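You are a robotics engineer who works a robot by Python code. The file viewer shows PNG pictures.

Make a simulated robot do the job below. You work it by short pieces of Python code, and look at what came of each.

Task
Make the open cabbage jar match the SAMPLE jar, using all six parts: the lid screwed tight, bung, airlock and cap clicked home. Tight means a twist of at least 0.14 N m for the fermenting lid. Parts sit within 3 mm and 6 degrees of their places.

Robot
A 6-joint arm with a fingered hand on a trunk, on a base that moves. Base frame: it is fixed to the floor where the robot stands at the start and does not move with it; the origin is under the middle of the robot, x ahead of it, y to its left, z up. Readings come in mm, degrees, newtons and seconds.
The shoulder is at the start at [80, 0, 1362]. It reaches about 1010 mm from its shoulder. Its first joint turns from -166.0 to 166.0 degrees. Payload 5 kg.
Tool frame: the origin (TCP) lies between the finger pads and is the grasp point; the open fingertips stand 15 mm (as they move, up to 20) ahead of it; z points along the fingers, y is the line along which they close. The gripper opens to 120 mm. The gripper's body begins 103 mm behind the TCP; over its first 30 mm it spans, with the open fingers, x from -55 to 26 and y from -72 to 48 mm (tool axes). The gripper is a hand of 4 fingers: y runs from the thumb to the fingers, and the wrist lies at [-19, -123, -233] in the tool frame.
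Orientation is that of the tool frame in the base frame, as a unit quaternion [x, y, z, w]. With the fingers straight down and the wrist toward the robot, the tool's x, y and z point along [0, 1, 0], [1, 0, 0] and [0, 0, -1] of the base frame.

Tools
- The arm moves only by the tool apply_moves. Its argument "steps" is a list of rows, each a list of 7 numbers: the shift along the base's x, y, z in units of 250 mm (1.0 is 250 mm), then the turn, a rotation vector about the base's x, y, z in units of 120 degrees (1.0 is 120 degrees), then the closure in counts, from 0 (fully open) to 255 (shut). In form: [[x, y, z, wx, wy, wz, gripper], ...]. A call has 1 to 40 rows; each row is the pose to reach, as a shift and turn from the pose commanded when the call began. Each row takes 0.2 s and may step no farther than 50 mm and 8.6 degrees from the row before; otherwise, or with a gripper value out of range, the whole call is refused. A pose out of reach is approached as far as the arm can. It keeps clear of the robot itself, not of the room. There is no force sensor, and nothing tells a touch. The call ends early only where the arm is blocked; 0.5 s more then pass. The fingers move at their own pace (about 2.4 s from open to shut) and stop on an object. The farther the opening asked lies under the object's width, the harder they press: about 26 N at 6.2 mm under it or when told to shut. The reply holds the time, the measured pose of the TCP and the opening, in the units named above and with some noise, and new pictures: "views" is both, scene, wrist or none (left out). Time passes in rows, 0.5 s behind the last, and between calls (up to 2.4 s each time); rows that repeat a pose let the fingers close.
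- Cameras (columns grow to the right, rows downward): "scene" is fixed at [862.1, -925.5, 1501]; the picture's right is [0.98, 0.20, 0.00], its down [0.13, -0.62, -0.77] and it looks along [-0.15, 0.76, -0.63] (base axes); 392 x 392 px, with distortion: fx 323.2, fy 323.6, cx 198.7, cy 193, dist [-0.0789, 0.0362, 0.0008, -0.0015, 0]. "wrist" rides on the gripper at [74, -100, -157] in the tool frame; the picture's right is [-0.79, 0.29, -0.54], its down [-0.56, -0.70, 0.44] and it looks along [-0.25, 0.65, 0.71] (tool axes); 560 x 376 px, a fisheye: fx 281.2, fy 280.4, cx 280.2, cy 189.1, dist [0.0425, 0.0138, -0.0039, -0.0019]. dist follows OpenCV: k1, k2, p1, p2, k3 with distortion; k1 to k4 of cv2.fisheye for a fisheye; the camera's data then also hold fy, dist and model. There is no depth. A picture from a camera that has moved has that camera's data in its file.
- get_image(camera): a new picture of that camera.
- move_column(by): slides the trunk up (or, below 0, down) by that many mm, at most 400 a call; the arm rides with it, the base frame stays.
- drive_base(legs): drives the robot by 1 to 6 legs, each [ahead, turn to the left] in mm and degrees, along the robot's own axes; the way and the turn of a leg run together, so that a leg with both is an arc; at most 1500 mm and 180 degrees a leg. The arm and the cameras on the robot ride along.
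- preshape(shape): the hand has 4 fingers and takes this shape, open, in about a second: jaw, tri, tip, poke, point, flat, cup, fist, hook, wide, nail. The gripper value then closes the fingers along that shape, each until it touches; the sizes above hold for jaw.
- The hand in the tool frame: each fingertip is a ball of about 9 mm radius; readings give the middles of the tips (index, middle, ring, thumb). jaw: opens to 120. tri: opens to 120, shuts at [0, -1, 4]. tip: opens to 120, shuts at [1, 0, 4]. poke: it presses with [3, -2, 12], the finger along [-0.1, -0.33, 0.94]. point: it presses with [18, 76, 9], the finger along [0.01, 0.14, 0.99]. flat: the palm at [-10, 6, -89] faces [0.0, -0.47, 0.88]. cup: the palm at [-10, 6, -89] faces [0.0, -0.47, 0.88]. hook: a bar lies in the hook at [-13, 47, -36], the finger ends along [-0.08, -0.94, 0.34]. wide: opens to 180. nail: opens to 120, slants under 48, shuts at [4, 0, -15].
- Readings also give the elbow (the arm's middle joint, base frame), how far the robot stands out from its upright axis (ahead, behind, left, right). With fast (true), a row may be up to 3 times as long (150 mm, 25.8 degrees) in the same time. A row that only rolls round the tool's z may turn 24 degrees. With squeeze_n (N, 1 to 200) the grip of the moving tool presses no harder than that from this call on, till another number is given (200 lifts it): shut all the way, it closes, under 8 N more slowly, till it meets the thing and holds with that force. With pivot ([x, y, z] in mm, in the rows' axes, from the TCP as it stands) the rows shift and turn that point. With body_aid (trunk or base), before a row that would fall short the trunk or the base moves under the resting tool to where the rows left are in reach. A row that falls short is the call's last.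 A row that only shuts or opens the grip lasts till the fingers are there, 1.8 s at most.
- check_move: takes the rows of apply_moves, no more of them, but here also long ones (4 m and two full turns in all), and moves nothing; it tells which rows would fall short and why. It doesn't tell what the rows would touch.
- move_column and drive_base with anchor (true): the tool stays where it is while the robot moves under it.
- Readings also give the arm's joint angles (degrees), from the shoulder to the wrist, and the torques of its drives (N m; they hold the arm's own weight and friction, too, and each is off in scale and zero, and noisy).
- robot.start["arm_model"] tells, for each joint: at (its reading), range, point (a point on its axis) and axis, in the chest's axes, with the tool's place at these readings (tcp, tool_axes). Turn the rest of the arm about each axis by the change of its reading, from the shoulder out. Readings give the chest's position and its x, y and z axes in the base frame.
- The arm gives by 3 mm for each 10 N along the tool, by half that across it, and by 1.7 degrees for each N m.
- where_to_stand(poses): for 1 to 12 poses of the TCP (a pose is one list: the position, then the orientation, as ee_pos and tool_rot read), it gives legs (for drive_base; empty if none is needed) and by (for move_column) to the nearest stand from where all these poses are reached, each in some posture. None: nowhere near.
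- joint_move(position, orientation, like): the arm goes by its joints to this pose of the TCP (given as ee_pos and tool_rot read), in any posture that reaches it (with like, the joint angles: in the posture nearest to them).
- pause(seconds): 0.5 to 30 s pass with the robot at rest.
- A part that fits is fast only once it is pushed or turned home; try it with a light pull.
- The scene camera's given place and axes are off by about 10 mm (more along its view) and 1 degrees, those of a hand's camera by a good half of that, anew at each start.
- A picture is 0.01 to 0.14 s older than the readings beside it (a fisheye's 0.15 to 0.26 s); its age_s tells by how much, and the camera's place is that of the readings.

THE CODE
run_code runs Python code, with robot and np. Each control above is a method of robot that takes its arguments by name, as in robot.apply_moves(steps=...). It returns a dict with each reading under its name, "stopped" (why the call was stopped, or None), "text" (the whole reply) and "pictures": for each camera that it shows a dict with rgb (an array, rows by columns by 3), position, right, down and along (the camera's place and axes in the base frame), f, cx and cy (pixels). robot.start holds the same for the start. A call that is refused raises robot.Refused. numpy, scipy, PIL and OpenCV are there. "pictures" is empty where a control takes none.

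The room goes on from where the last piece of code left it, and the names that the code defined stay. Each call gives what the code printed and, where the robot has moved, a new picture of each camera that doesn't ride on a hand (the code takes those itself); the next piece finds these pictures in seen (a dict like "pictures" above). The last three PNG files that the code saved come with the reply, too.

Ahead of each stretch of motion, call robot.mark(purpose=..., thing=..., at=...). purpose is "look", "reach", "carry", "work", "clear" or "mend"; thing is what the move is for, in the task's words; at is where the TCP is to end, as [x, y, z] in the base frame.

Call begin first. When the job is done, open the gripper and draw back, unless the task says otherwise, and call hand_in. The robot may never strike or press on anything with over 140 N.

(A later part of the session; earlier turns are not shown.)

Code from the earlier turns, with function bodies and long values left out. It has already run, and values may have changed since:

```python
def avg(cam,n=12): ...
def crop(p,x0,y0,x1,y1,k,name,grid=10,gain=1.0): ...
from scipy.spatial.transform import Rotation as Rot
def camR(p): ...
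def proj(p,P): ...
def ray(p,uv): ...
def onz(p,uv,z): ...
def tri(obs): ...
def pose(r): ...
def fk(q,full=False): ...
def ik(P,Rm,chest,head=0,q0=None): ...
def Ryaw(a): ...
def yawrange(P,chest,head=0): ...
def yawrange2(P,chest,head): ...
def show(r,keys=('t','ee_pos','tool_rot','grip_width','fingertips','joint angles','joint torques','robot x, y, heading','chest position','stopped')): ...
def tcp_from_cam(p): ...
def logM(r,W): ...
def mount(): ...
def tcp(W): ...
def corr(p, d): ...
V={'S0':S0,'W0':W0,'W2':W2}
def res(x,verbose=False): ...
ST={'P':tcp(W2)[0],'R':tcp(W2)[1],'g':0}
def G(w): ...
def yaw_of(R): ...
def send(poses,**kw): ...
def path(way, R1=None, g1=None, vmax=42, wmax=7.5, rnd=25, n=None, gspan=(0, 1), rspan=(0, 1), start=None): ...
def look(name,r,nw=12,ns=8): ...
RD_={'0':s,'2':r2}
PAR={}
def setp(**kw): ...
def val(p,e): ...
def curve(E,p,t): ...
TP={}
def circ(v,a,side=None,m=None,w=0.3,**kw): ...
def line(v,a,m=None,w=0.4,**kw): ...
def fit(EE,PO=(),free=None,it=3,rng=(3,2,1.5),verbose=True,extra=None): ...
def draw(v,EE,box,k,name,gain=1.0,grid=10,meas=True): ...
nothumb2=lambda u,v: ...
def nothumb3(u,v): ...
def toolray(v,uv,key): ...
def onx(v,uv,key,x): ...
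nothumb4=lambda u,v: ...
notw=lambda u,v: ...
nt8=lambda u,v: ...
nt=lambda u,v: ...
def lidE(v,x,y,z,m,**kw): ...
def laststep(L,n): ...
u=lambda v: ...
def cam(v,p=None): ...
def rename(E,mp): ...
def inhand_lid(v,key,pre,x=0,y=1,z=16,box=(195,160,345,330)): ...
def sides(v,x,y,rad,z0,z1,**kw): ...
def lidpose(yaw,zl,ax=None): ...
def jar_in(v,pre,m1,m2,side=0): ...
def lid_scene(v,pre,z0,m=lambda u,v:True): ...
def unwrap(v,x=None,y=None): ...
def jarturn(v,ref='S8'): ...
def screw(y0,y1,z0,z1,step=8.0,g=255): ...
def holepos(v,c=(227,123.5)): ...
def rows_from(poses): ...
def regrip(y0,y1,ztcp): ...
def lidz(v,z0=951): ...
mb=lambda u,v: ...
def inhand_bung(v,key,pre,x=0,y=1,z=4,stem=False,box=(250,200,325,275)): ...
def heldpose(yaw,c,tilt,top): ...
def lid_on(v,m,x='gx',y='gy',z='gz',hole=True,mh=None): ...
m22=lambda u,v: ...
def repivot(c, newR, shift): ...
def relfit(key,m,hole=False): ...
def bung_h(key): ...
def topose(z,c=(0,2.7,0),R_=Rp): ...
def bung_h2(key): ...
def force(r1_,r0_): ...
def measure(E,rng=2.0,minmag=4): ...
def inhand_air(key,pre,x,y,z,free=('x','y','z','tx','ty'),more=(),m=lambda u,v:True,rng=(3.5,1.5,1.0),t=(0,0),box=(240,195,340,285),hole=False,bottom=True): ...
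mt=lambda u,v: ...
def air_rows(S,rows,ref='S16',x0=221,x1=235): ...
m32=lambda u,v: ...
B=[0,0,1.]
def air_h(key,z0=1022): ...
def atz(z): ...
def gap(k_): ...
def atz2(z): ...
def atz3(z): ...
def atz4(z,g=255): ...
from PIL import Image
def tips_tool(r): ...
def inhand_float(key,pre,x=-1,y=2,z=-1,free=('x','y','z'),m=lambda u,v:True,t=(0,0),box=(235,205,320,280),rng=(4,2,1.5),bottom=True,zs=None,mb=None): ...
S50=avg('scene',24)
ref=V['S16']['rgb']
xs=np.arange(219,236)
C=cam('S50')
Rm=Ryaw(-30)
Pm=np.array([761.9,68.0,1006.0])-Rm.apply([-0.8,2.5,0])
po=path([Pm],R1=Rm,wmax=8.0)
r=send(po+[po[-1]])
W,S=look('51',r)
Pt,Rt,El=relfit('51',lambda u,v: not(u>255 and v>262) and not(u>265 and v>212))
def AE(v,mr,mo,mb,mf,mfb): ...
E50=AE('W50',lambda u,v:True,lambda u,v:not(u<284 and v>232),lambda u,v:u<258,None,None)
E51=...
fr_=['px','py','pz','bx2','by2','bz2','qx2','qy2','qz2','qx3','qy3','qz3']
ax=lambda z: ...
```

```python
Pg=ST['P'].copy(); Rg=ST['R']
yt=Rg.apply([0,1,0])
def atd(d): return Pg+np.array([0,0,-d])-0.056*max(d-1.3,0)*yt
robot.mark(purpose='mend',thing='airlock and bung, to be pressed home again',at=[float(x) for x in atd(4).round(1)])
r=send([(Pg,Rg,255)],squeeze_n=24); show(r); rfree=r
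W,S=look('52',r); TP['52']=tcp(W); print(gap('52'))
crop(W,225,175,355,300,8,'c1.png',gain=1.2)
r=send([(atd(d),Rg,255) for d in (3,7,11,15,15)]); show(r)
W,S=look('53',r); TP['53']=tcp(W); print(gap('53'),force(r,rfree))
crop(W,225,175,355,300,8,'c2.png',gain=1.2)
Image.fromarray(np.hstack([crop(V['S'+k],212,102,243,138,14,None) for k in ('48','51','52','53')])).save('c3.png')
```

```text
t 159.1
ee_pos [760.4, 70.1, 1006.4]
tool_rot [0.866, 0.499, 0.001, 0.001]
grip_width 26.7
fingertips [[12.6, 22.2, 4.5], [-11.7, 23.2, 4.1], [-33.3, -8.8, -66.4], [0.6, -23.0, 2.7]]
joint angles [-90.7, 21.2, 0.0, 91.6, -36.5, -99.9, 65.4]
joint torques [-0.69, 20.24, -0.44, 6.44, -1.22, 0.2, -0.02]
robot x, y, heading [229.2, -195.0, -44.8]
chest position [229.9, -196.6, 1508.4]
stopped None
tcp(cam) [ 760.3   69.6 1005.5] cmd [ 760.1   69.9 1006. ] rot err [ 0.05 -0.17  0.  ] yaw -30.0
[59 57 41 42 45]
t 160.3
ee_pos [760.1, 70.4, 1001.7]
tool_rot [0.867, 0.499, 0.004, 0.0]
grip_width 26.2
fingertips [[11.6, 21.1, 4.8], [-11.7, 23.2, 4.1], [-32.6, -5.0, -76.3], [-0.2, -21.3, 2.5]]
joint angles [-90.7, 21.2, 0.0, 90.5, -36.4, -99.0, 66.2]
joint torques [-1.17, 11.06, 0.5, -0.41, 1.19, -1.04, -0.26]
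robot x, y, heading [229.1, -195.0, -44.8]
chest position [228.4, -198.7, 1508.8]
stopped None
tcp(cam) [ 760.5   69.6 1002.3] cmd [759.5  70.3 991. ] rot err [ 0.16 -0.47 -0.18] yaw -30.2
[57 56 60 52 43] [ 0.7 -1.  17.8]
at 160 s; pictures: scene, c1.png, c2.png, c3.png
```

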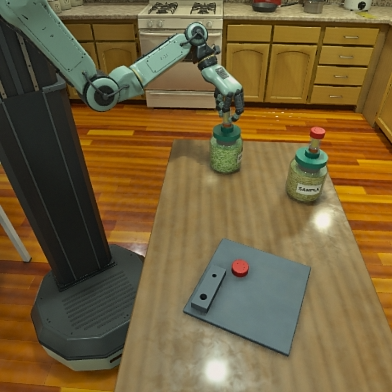

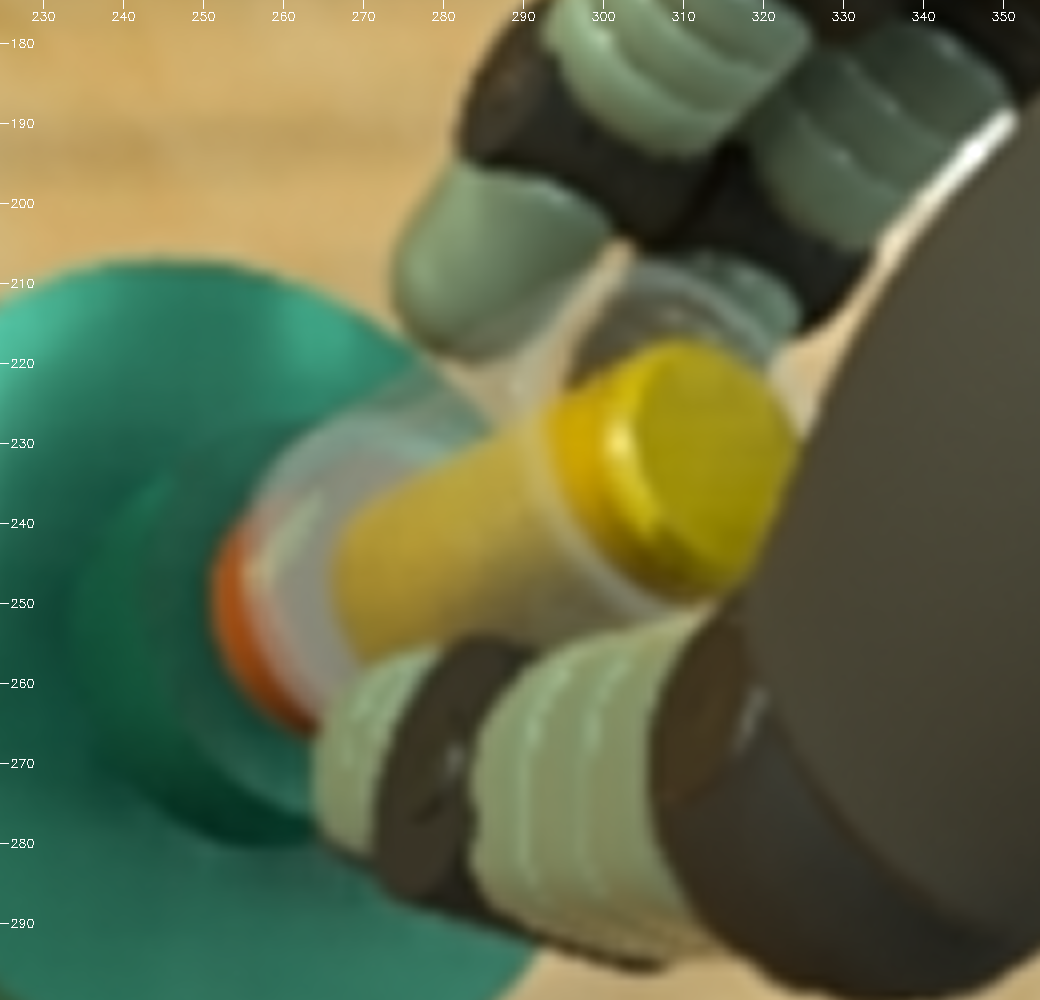

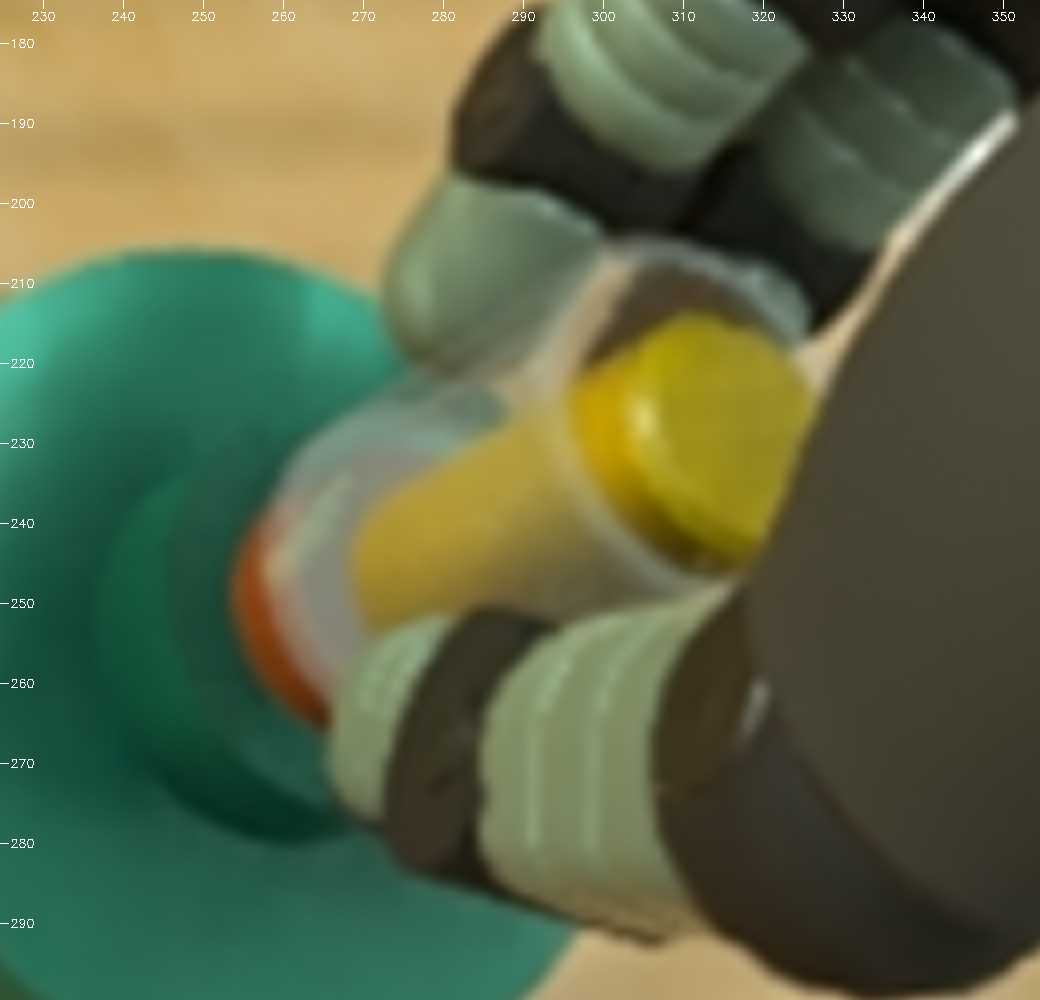

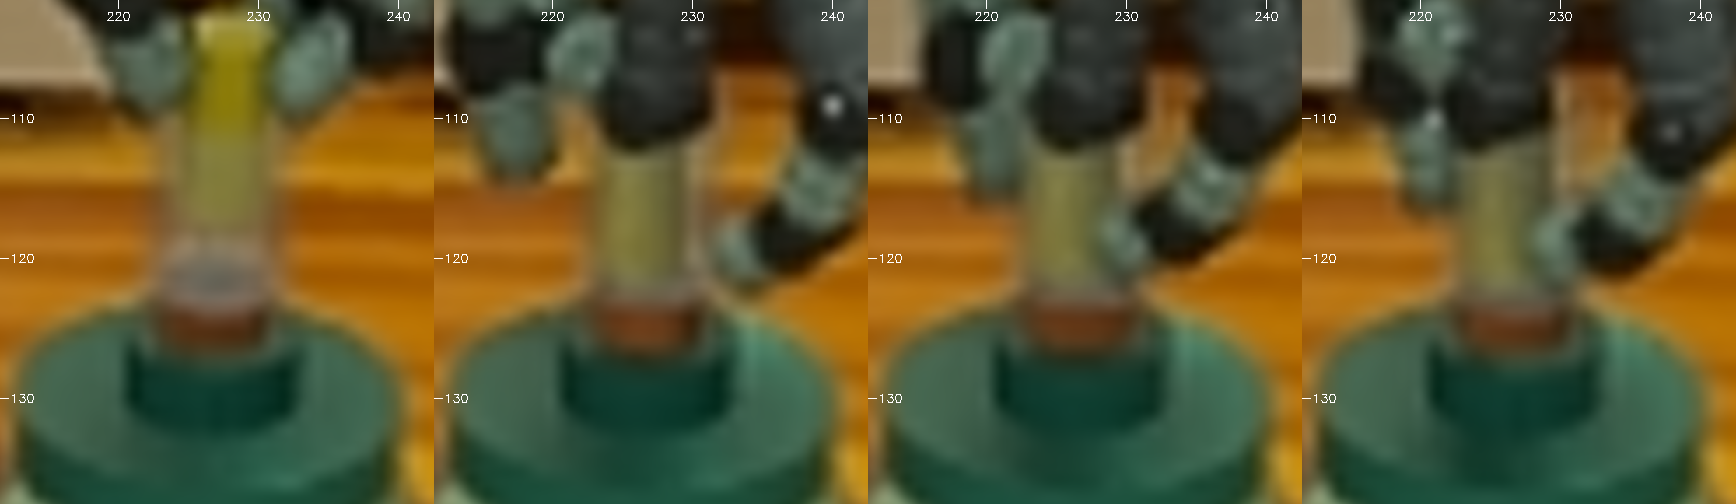

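```python
robot.mark(purpose='mend',thing='airlock and bung, to be pressed home again',at=[float(x) for x in atd(5).round(1)])
r=send([(atd(d),Rg,255) for d in (20,20,20,14,8)]+[(atd(8),Rg,G(44))]); show(r)
W,S=look('54',r); TP['54']=tcp(W); print(gap('54'))
crop(W,225,175,355,300,8,'c1.png',gain=1.2)
Image.fromarray(np.hstack([crop(V['S'+k],212,102,243,138,14,None) for k in ('48','51','53','54')])).save('c3.png')
```

```text
t 162.8
ee_pos [759.1, 69.9, 997.5]
tool_rot [0.866, 0.5, -0.001, 0.001]
grip_width 44.2
fingertips [[10.9, 30.6, 5.3], [-10.6, 31.5, 5.5], [-32.7, -7.5, -66.4], [-0.1, -31.4, 3.3]]
joint angles [-90.7, 21.1, 0.0, 90.5, -36.2, -99.2, 66.0]
joint torques [0.58, 21.24, -0.39, 5.74, -1.38, 0.23, -0.07]
robot x, y, heading [229.1, -195.0, -44.8]
chest position [230.2, -196.5, 1507.4]
stopped None
tcp(cam) [759.1  69.9 997.7] cmd [759.8  70.1 998. ] rot err [-0.01  0.13 -0.09] yaw -30.1
[54 53 57 52 42]
at 163 s; pictures: scene, c1.png, c3.png
```

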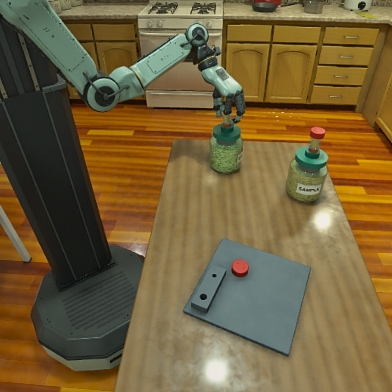

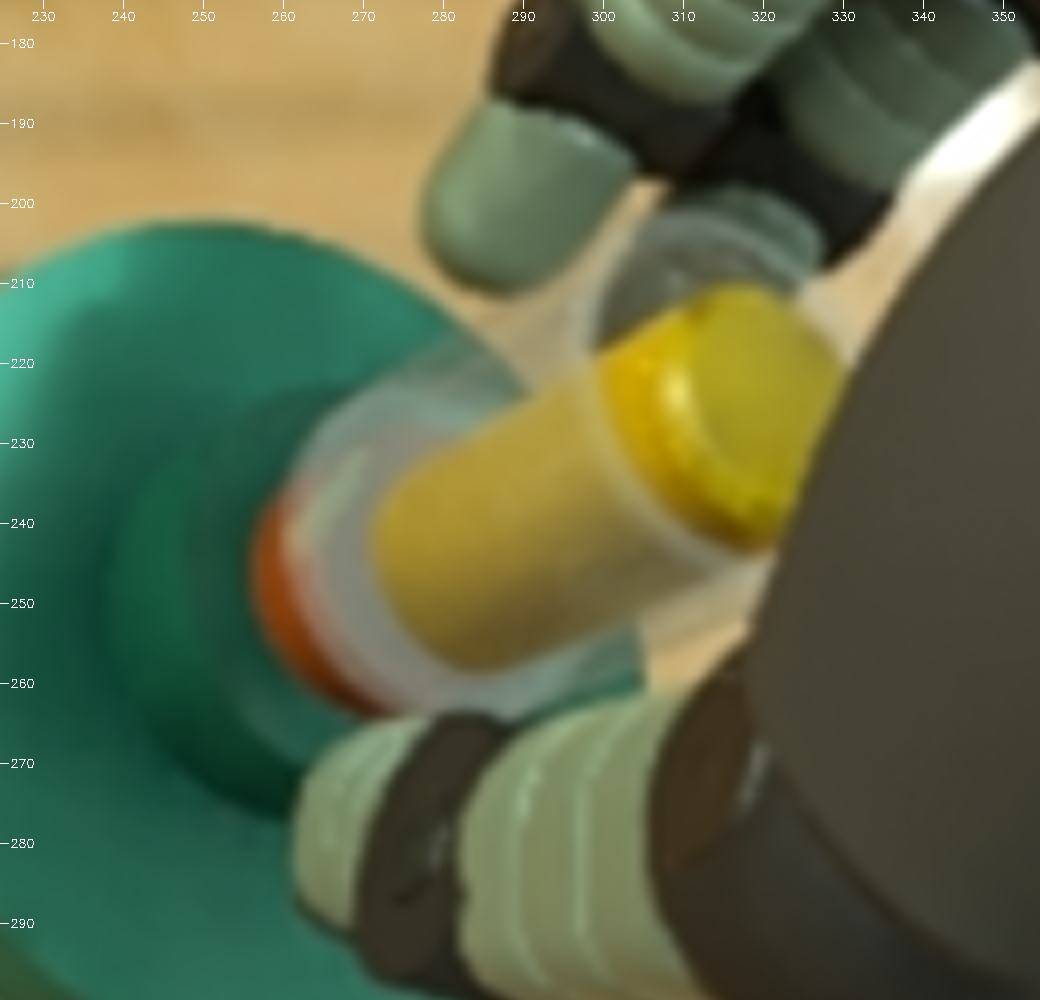

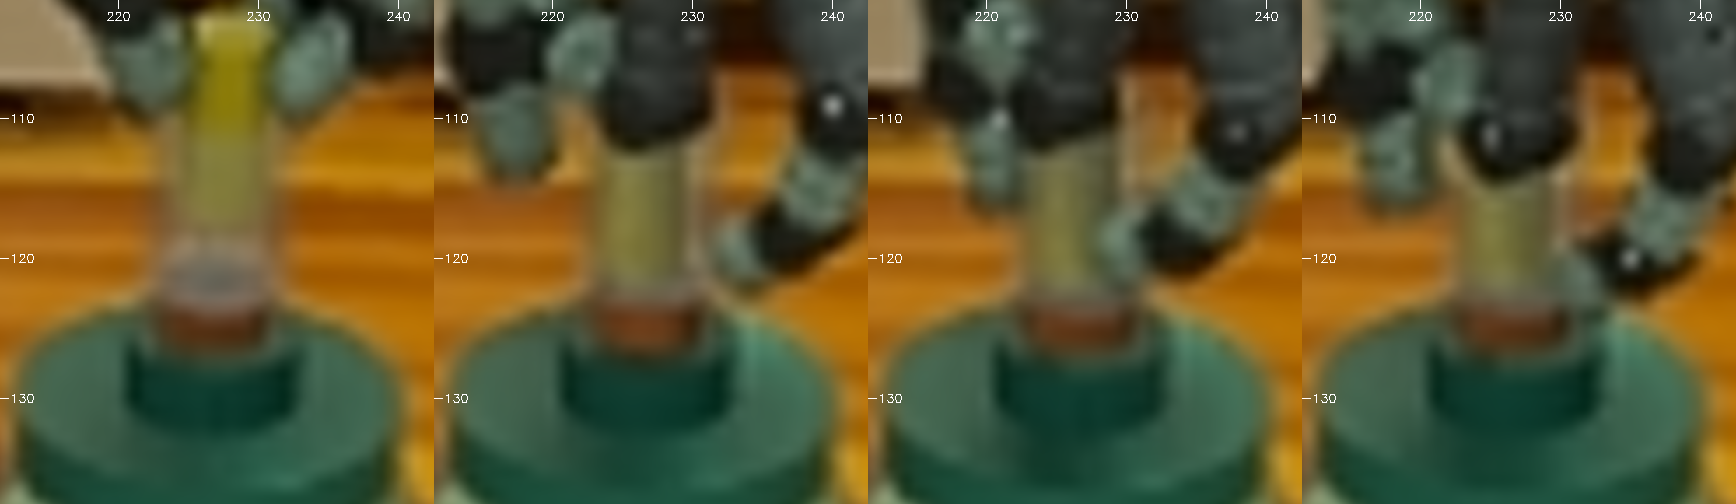

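```python
Pt,Rt,El=relfit('54',lambda u,v: not(u>258 and v>258) and not(u>268 and v>207))
print(Pt)
old={k:PAR[k] for k in fr_}
for k in ('pz','bz2','qz2','qz3'): PAR[k]=old[k]-1.3
E54=AE('W54',lambda u,v:u<320 and v>208,lambda u,v:u<320 and (v>243 or (v<218 and u<300)),lambda u,v:u<268 ,lambda u,v:v<222,None)
fit(E54,free=['px','py','bx2','by2','qx2','qy2','qx3','qy3'],rng=(3,2,1.5),verbose=2)
draw('W54',El+E54,(235,190,335,285),10,'b.png',gain=1.2)
print('top off',np.array([PAR['qx2'],PAR['qy2']])-ax(PAR['qz2']),'bottom off',np.array([PAR['qx3'],PAR['qy3']])-ax(PAR['qz3']))
```

```text
W54 ('gx', 'gy', 'gz', 'lr') 24 mean -0.03 rms 0.20
W54 ('gx', 'gy', 'gz+lzb-lz', 'lrb') 14 mean -0.13 rms 0.48
W54 ('gx', 'gy', 'gz', 'lrb') 18 mean 0.19 rms 0.24

W54nx=-0.15±0.15, W54ny=1.05±0.19, W54nz=0.74±0.45
[758.93254888  70.98607834 998.40935469]
W54 ('px', 'py', 'pz', 'ari') 18 mean 0.03 rms 0.24
W54 ('px', 'py', 'pz', 'aro2') 8 mean -0.49 rms 0.31
W54 ('bx2', 'by2', 'bz2', 'arb') 14 mean -0.03 rms 0.15
W54 ('qx2', 'qy2', 'qz2', 'frt') 11 mean 0.00 rms 0.10
W54 ('qx3', 'qy3', 'qz3', 'frb') 17 mean 0.03 rms 0.13

px=760.97±0.10, py=67.73±0.09, bx2=761.09±0.18, by2=67.74±0.09, qx2=758.57±0.09, qy2=67.55±0.18, qx3=758.55±0.07, qy3=66.92±0.07
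top off [-2.39272451 -0.18088409] bottom off [-2.53077338 -0.81550557]
at 163 s; pictures: b.png
```

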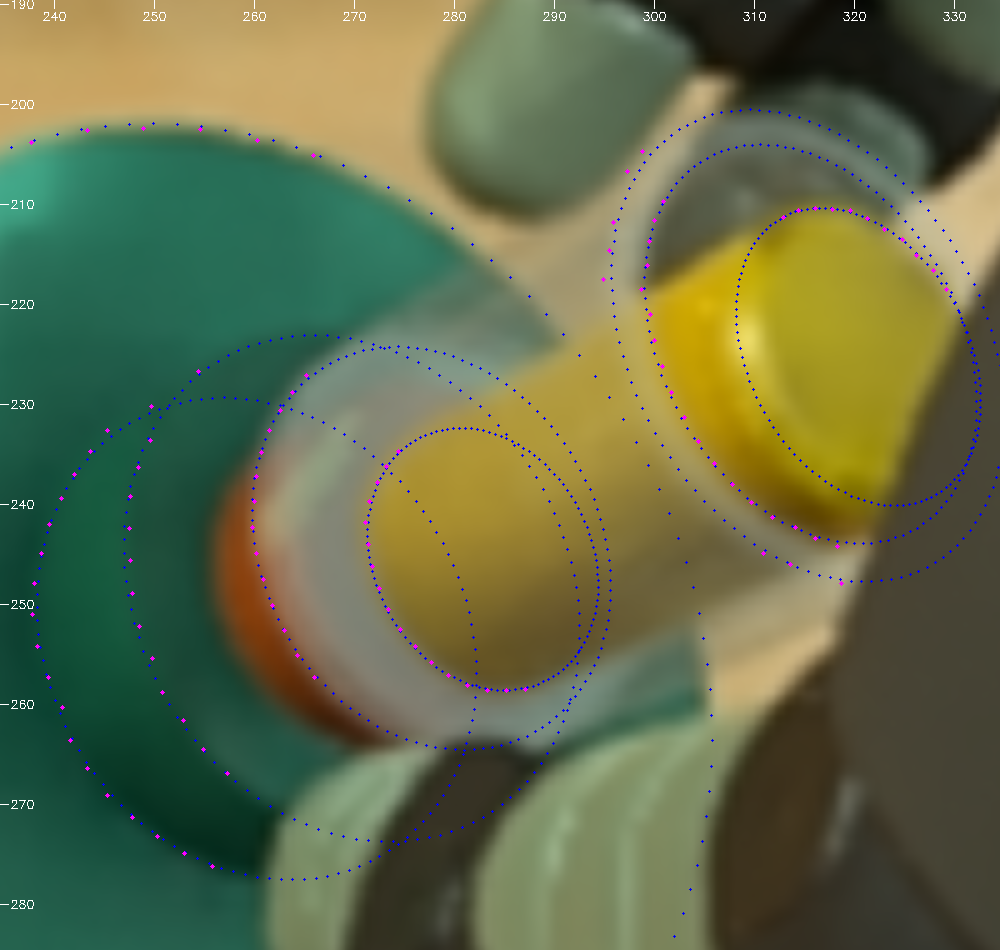

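```python
Rt4=Ryaw(-30)*Rot.from_rotvec(np.radians([-3.5,0,0]))
FL=np.array([759.3,67.5])
Ps=np.r_[FL,1046.0]-Rt4.apply([-0.2,2.85,4.5])+[0,0,-4.5+4.5]
Ps[2]=1049.0
robot.mark(purpose='mend',thing='yellow float, off centre in the cup',at=[float(x) for x in Ps.round(1)])
po=path([[ST['P'][0],ST['P'][1],1036],Ps],R1=Rt4,vmax=16,rnd=5,rspan=(0.6,1))
for p in po: print(p[0].round(1),round(p[2]))
po=po+[(Ps,Rt4,G(3))]
r=send(po,squeeze_n=24); show(r)
W,S=look('55',r); TP['55']=tcp(W); print(gap('55'))
crop(W,215,185,335,300,8,'c1.png',gain=1.2)
crop(S,205,90,255,145,16,'c2.png')
```

```text
[ 759.8   70.1 1003.5] 162
[ 759.8   70.1 1016.8] 162
[ 759.8   70.1 1030.5] 162
[ 758.    69.6 1043.7] 162
[ 756.7   69.2 1049. ] 162
t 166.2
ee_pos [756.3, 70.5, 1048.9]
tool_rot [0.866, 0.499, 0.016, 0.027]
grip_width 3.3
fingertips [[10.7, 10.6, 5.1], [-12.3, 10.6, 5.7], [-32.7, -7.5, -66.4], [0.3, -11.8, 3.5]]
joint angles [-92.5, 22.1, 0.0, 96.4, -40.9, -103.9, 62.2]
joint torques [0.17, 21.43, 0.17, 6.05, -1.23, 0.32, -0.14]
robot x, y, heading [229.1, -195.0, -44.8]
chest position [230.2, -196.5, 1507.4]
stopped None
tcp(cam) [ 756.    69.9 1048.5] cmd [ 756.7   69.2 1049. ] rot err [-0.1   0.03 -0.  ] yaw -30.0
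[58 56 58 51 42]
at 166 s; pictures: scene, c1.png, c2.png
```

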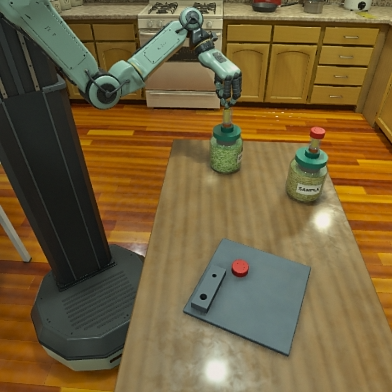

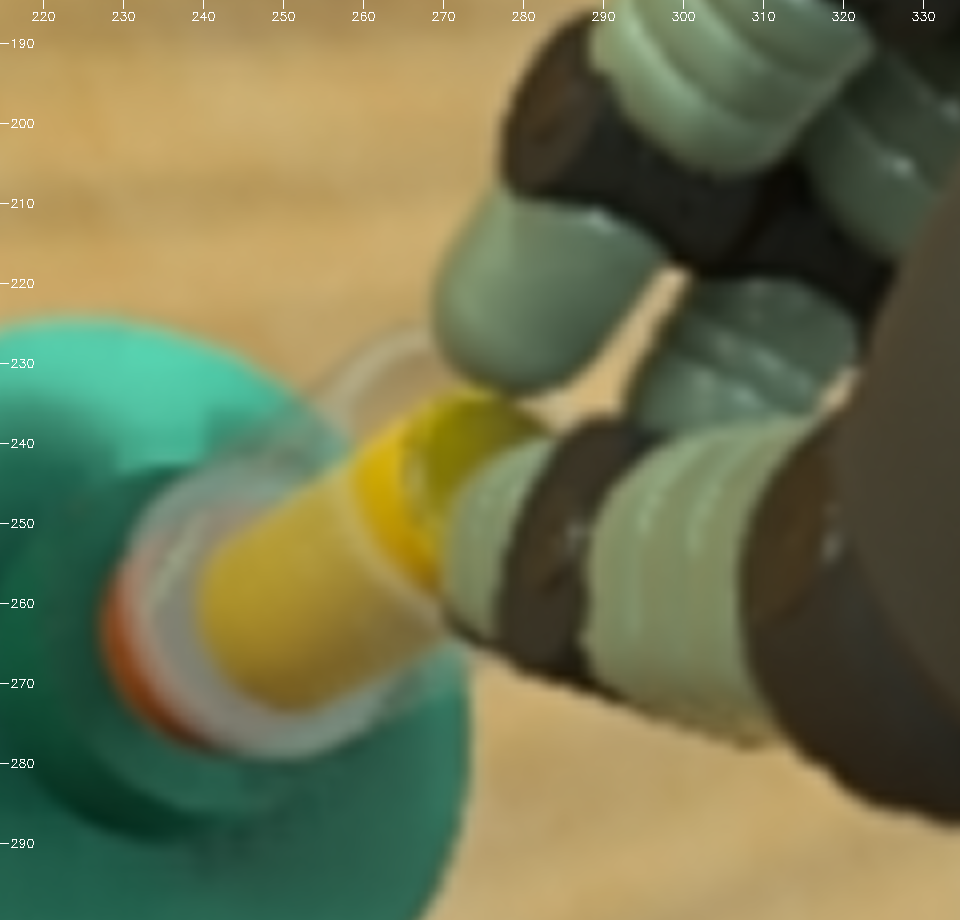

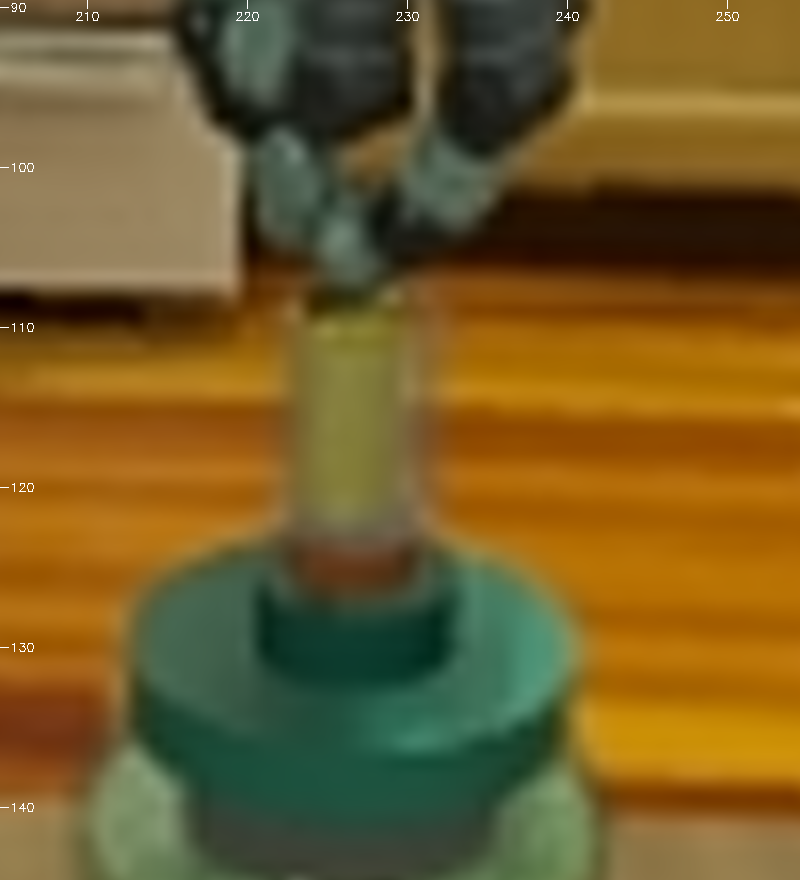

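```python
Pt,Rt,El=relfit('55',lambda u,v: not(u>245 and v<270))
print(Pt)
E55=AE('W55',lambda u,v:u<268,lambda u,v:u<268 and (v>258 or v<236),lambda u,v:u<256 ,lambda u,v:v<238,None)
fit(E55,free=['px','py','bx2','by2','qx3','qy3'],rng=(3,2,1.5),verbose=2)
draw('W55',El+E55,(210,210,300,295),10,'b.png',gain=1.2)
print('bottom off',np.array([PAR['qx3'],PAR['qy3']])-ax(PAR['qz3']))
T=Pt+Rt.apply(np.array(RD_['55']['fingertips'])[[0,1,3]]); print(T.round(1))
print('socket',(Pt+Rt.apply([-0.4,2.35,4.6])).round(1))
print(proj(cam('W55'),T).round(1)); print(proj(cam('S55'),T).round(1))
```

```text
W55 ('gx', 'gy', 'gz', 'lr') 40 mean 0.02 rms 0.25
W55 ('gx', 'gy', 'gz+lzb-lz', 'lrb') 18 mean -0.13 rms 0.28
W55 ('gx', 'gy', 'gz', 'lrb') 21 mean 0.14 rms 0.21

W55nx=0.22±0.09, W55ny=0.46±0.15, W55nz=1.96±0.32
[ 756.20944261   70.35268849 1050.48664977]
W55 ('px', 'py', 'pz', 'ari') 19 mean 0.04 rms 0.31
W55 ('px', 'py', 'pz', 'aro2') 10 mean -0.14 rms 0.47
W55 ('bx2', 'by2', 'bz2', 'arb') 22 mean -0.15 rms 0.36
W55 ('qx2', 'qy2', 'qz2', 'frt') 8 mean -0.13 rms 0.64
W55 ('qx3', 'qy3', 'qz3', 'frb') 15 mean 0.04 rms 0.13

px=761.01±0.10, py=67.30±0.10, bx2=760.87±0.15, by2=67.57±0.10, qx3=758.47±0.09, qy3=66.61±0.09
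bottom off [-2.40772793 -0.92761626]
[[ 771.    74.2 1046. ]
 [ 759.5   54.2 1045.5]
 [ 746.3   76.4 1046.3]]
socket [ 758.3   68.7 1046. ]
[[279.5 221.7]
 [302.7 237.3]
 [283.2 252.9]]
[[231.1 102.2]
 [226.8 104.6]
 [223.7 101.2]]
at 166 s; pictures: b.png
```

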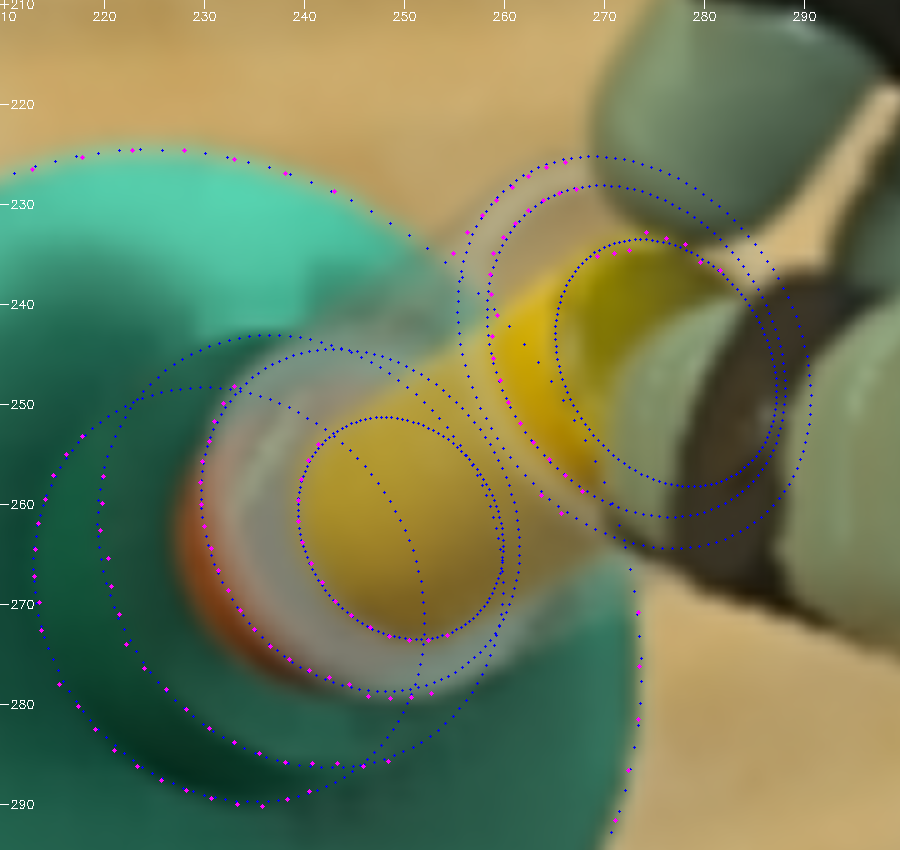

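```python
rfree=r
P1=ST['P']+[-0.4,0,0]; P1[2]=1037.0
robot.mark(purpose='mend',thing='yellow float, off centre in the cup',at=[float(x) for x in P1.round(1)])
po=path([P1],vmax=5)
r=send(po+[po[-1]]); show(r)
W,S=look('56',r); TP['56']=tcp(W); print(gap('56'),force(r,rfree))
Pt,Rt,El=relfit('56',lambda u,v: not(u>248 and v<270))
print(Pt)
E56=AE('W56',lambda u,v:u<269,lambda u,v:u<268 and (v>258 or v<236),lambda u,v:u<260 ,lambda u,v:False,None)
fit(E56,free=['px','py','bx2','by2','qx3','qy3'],rng=(3,2,1.5),verbose=2)
draw('W56',El+E56,(215,205,310,295),10,'b.png',gain=1.2)
print('bottom off',np.array([PAR['qx3'],PAR['qy3']])-ax(PAR['qz3']))
crop(S,205,90,255,145,16,'c2.png')
```

```text
t 167.4
ee_pos [757.2, 69.0, 1041.2]
tool_rot [0.866, 0.499, 0.017, 0.029]
grip_width 3.7
fingertips [[10.7, 10.6, 5.1], [-11.4, 9.8, 3.0], [-32.7, -7.5, -66.4], [0.3, -11.8, 3.5]]
joint angles [-92.5, 21.7, 0.0, 95.4, -40.9, -102.8, 63.2]
joint torques [-1.94, 16.98, -0.35, 3.1, 0.19, -0.46, -0.15]
robot x, y, heading [229.2, -195.0, -44.8]
chest position [229.7, -197.0, 1507.5]
stopped None
tcp(cam) [ 756.6   69.7 1040. ] cmd [ 756.3   69.2 1037. ] rot err [ 0.02 -0.2  -0.1 ] yaw -30.1
[58 54 59 53 42] [ 2.8 -2.1  7.4]
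W56 ('gx', 'gy', 'gz', 'lr') 39 mean 0.02 rms 0.24
W56 ('gx', 'gy', 'gz+lzb-lz', 'lrb') 19 mean -0.18 rms 0.24
W56 ('gx', 'gy', 'gz', 'lrb') 19 mean 0.15 rms 0.45

W56nx=-0.50±0.09, W56ny=0.25±0.14, W56nz=2.56±0.32
[ 756.10570921   69.96450169 1042.5787801 ]
W56 ('px', 'py', 'pz', 'ari') 13 mean 0.01 rms 0.13
W56 ('px', 'py', 'pz', 'aro2') 7 mean -0.09 rms 0.47
W56 ('bx2', 'by2', 'bz2', 'arb') 22 mean -0.10 rms 0.32
W56 ('qx2', 'qy2', 'qz2', 'frt') 0 
W56 ('qx3', 'qy3', 'qz3', 'frb') 15 mean 0.02 rms 0.12

px=760.44±0.16, py=67.04±0.10, bx2=760.55±0.13, by2=67.32±0.11, qx3=758.20±0.08, qy3=66.67±0.08
bottom off [-2.33613813 -0.61880222]
at 167 s; pictures: scene, b.png, c2.png
```

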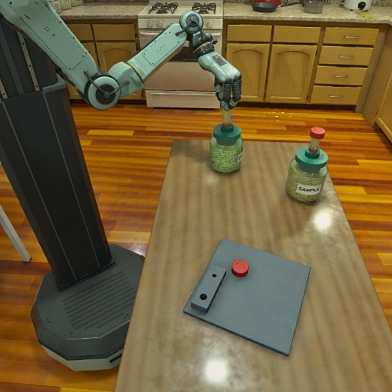

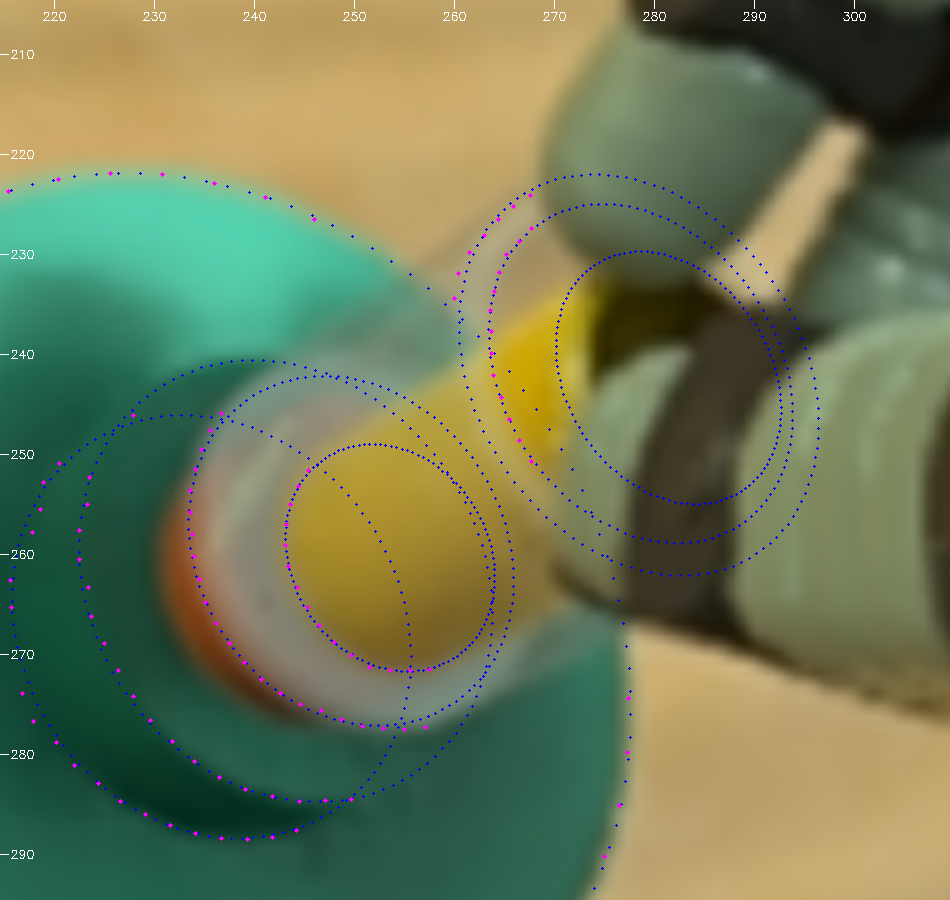

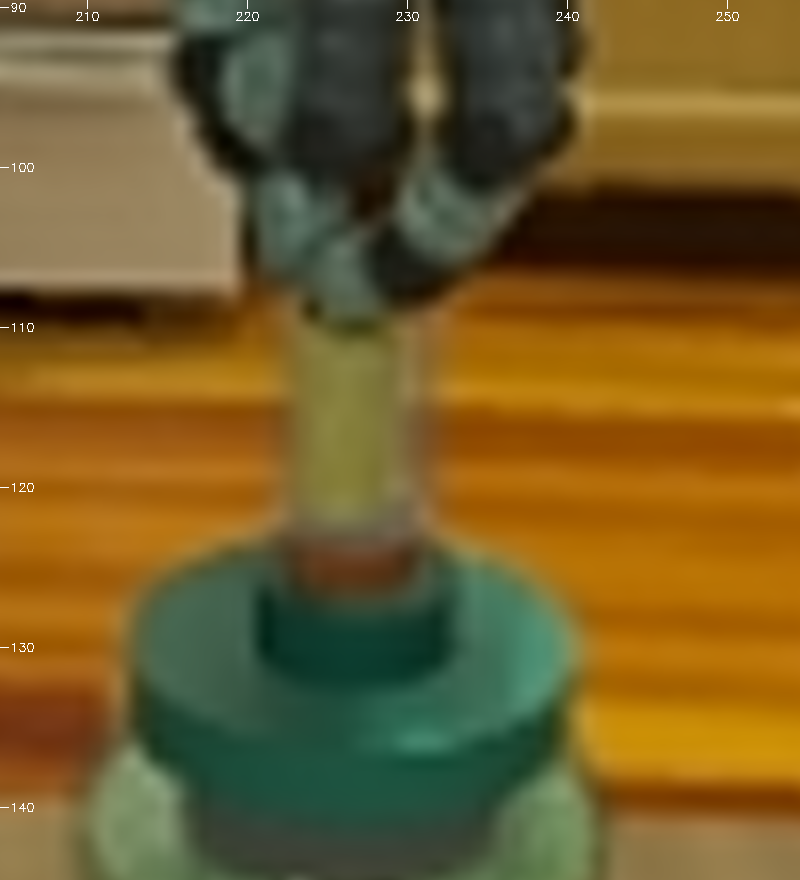

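```python
c=np.array([-0.4,2.35,13.0])
Q0=ST['P']+ST['R'].apply(c); R0=ST['R']; po=[]
n=8
for i in range(1,n+1):
    u=0.5-0.5*np.cos(np.pi*i/n) if False else i/n
    Rn=Rot.from_rotvec([0,0,np.radians(45*u)])*R0
    us=np.clip((u-0.1)/0.8,0,1)
    po.append((Q0+np.array([1.8,0.2,0])*us-Rn.apply(c),Rn,ST['g']))
robot.mark(purpose='mend',thing='yellow float, off centre in the cup',at=[float(x) for x in po[-1][0].round(1)])
r=send(po+[po[-1]]); show(r)
W,S=look('57',r); TP['57']=tcp(W); print(gap('57'))
Pt,Rt,El=relfit('57',lambda u,v: not(u>248 and v<270))
print(Pt)
PAR['qx3'],PAR['qy3']=760.0,67.2
E57=AE('W57',lambda u,v:u<269,lambda u,v:u<268 and (v>258 or v<236),lambda u,v:u<260 ,lambda u,v:False,None)
fit(E57,free=['px','py','bx2','by2','qx3','qy3'],rng=(3,2,1.5),verbose=2)
draw('W57',El+E57,(215,205,310,295),10,'b.png',gain=1.2)
print('bottom off',np.array([PAR['qx3'],PAR['qy3']])-ax(PAR['qz3']))
crop(S,205,90,255,145,16,'c2.png')
```

```text
t 169.6
ee_pos [758.8, 66.6, 1043.6]
tool_rot [0.608, 0.793, 0.027, 0.025]
grip_width 3.6
fingertips [[10.7, 10.6, 5.1], [-11.9, 11.2, 3.2], [-32.7, -7.5, -66.4], [0.3, -11.8, 3.5]]
joint angles [-82.7, 12.4, 0.0, 109.5, -15.2, -83.3, 19.3]
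joint torques [-1.05, 12.77, -0.21, 2.66, 0.02, -0.22, 0.01]
robot x, y, heading [229.2, -195.0, -44.8]
chest position [228.4, -195.1, 1508.6]
stopped None
tcp(cam) [ 758.4   67.2 1042. ] cmd [ 757.5   67.1 1037. ] rot err [-0.06 -0.81  0.02] yaw 15.0
[58 57 59 51 41]
W57 ('gx', 'gy', 'gz', 'lr') 39 mean -0.02 rms 0.17
W57 ('gx', 'gy', 'gz+lzb-lz', 'lrb') 18 mean -0.02 rms 0.61
W57 ('gx', 'gy', 'gz', 'lrb') 20 mean 0.27 rms 0.41

W57nx=-1.68±0.16, W57ny=-0.67±0.08, W57nz=2.11±0.32
[ 756.67285873   66.53744205 1044.12349407]
W57 ('px', 'py', 'pz', 'ari') 15 mean 0.02 rms 0.12
W57 ('px', 'py', 'pz', 'aro2') 7 mean -0.19 rms 0.19
W57 ('bx2', 'by2', 'bz2', 'arb') 22 mean -0.12 rms 0.32
W57 ('qx2', 'qy2', 'qz2', 'frt') 0 
W57 ('qx3', 'qy3', 'qz3', 'frb') 15 mean 0.04 rms 0.17

px=761.19±0.13, py=67.09±0.09, bx2=760.64±0.10, by2=67.23±0.16, qx3=760.59±0.09, qy3=66.23±0.09
bottom off [-0.10722679 -0.9838517 ]
at 170 s; pictures: scene, b.png, c2.png
```

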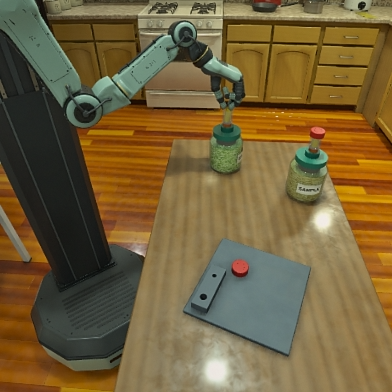

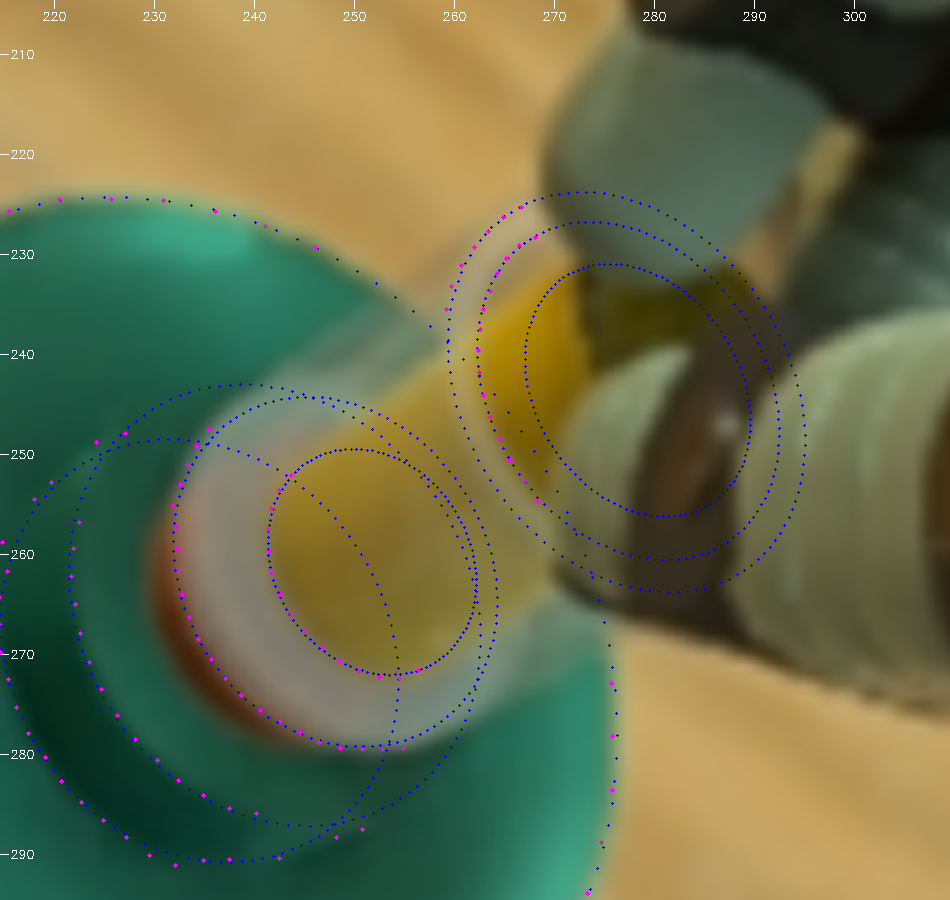

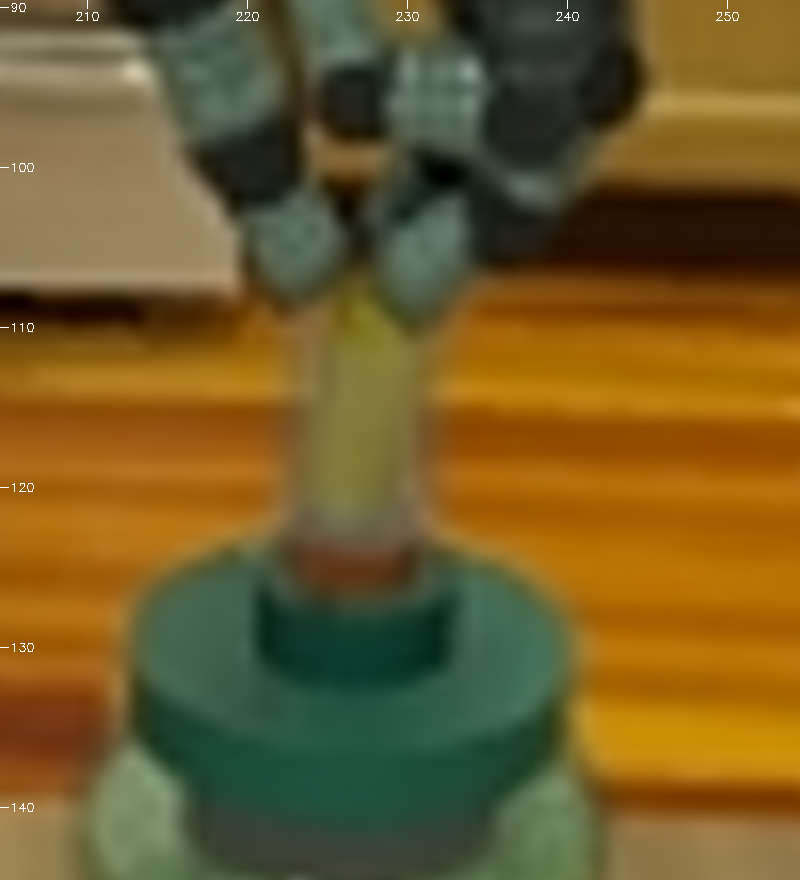

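```python
def fprof(nm,rowsl=((111,114),(114,117),(117,120),(120,122))):
    im=V[nm]['rgb']; rf=V['S45']['rgb']
    for rows in rowsl:
        sl=slice(*rows); d=(im[sl,219:236]-rf[sl,219:236]).mean(0)
        print(nm,rows,'B',np.round(d[:,2]).astype(int),' RG',np.round(d[:,1]-d[:,0]).astype(int))
V['S57']=avg('scene',24)
for nm in ['S55','S56','S57']: fprof(nm)
Image.fromarray(np.hstack([crop(V['S'+k],217,102,238,130,20,None,gain=1.2) for k in ('50','55','56','57')])).save('c3.png')
Image.fromarray(np.hstack([crop(V['W'+k],222,212,302,287,10,None,gain=1.3) for k in ('56','57')])).save('c1.png')
print(force(RD_['57'],rfree))
```

```text
S55 (111, 114) B [  2   2   2   3  -4  -9 -13 -19 -23 -26 -22  -4  -4  -2  -3  -3  -1]  RG [ 0  0  1  4 10 16 19 19 17 16 13  7  1 -2 -2 -2 -1]
S55 (114, 117) B [  3   4   6   3  -4  -8 -11 -16 -23 -22 -18  -5  -1  -1  -1  -1   0]  RG [ 0  0  2  6 12 17 17 14 12 11 10  6  1 -1 -2 -1 -1]
S55 (117, 120) B [  4   6   6   3  -6 -14 -21 -21 -29 -26 -18  -7  -1  -1  -1   0   0]  RG [ 0  1  3  7 13 18 18 15 12 13 11  6  0 -2 -1 -1  0]
S55 (120, 122) B [  4   6   8   8 -17 -33 -38 -28 -34 -36 -30 -10   0  -1  -2   0   0]  RG [ 0  1  3  8 15 20 19 16 14 16 16 11  2 -2 -2 -1 -1]
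S56 (111, 114) B [  2   3   3   1  -1  -3  -9 -14 -16 -21 -20  -1  -5  -4  -6  -5  -1]  RG [ 0  0  2  6 12 17 20 20 18 16 13  6  0 -3 -3 -3 -2]
S56 (114, 117) B [  3   4   6   2   0  -6 -12 -15 -24 -22 -16  -6  -3  -3  -2  -1   0]  RG [ 1  1  3  7 12 17 17 14 11 10  9  5  0 -2 -2 -2 -1]
S56 (117, 120) B [  4   7   7   2  -4 -12 -20 -21 -30 -26 -13 -10  -2  -3  -2   0   0]  RG [ 0  1  3  8 14 18 18 14 12 12 10  5  0 -2 -1 -1  0]
S56 (120, 122) B [  4   6   8   7 -16 -30 -38 -28 -33 -35 -21 -11   2  -1  -2   0   0]  RG [ 0  1  3  8 15 20 19 15 14 16 16 11  3 -2 -2 -1 -1]
S57 (111, 114) B [  1   1   0   2   2   1 -18 -19 -25 -24 -16 -13  -9   0  -2  -2  -1]  RG [-1 -1 -1  0  2  6 12 16 15 15 16 16 11  4  0 -1 -1]
S57 (114, 117) B [  2   3   4   4   0  -3 -15 -15 -24 -20 -19 -14  -6  -1  -1   0   0]  RG [ 0  0  1  2  5 10 14 13 11 11 12 11  5  1 -1 -1 -1]
S57 (117, 120) B [  4   5   6   3  -5 -13 -21 -20 -30 -27 -24  -9  -3  -1  -1   0   0]  RG [ 0  0  1  3  8 14 16 14 13 14 13  9  3 -1 -1 -1  0]
S57 (120, 122) B [  3   4   7   9 -12 -28 -34 -26 -34 -36 -35 -10   1  -1  -2   0   0]  RG [ 0  0  2  7 14 19 20 17 15 17 17 12  4 -1 -2 -1 -1]
[-0.1 -3.3 10.9]
at 170 s; pictures: c3.png, c1.png
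```

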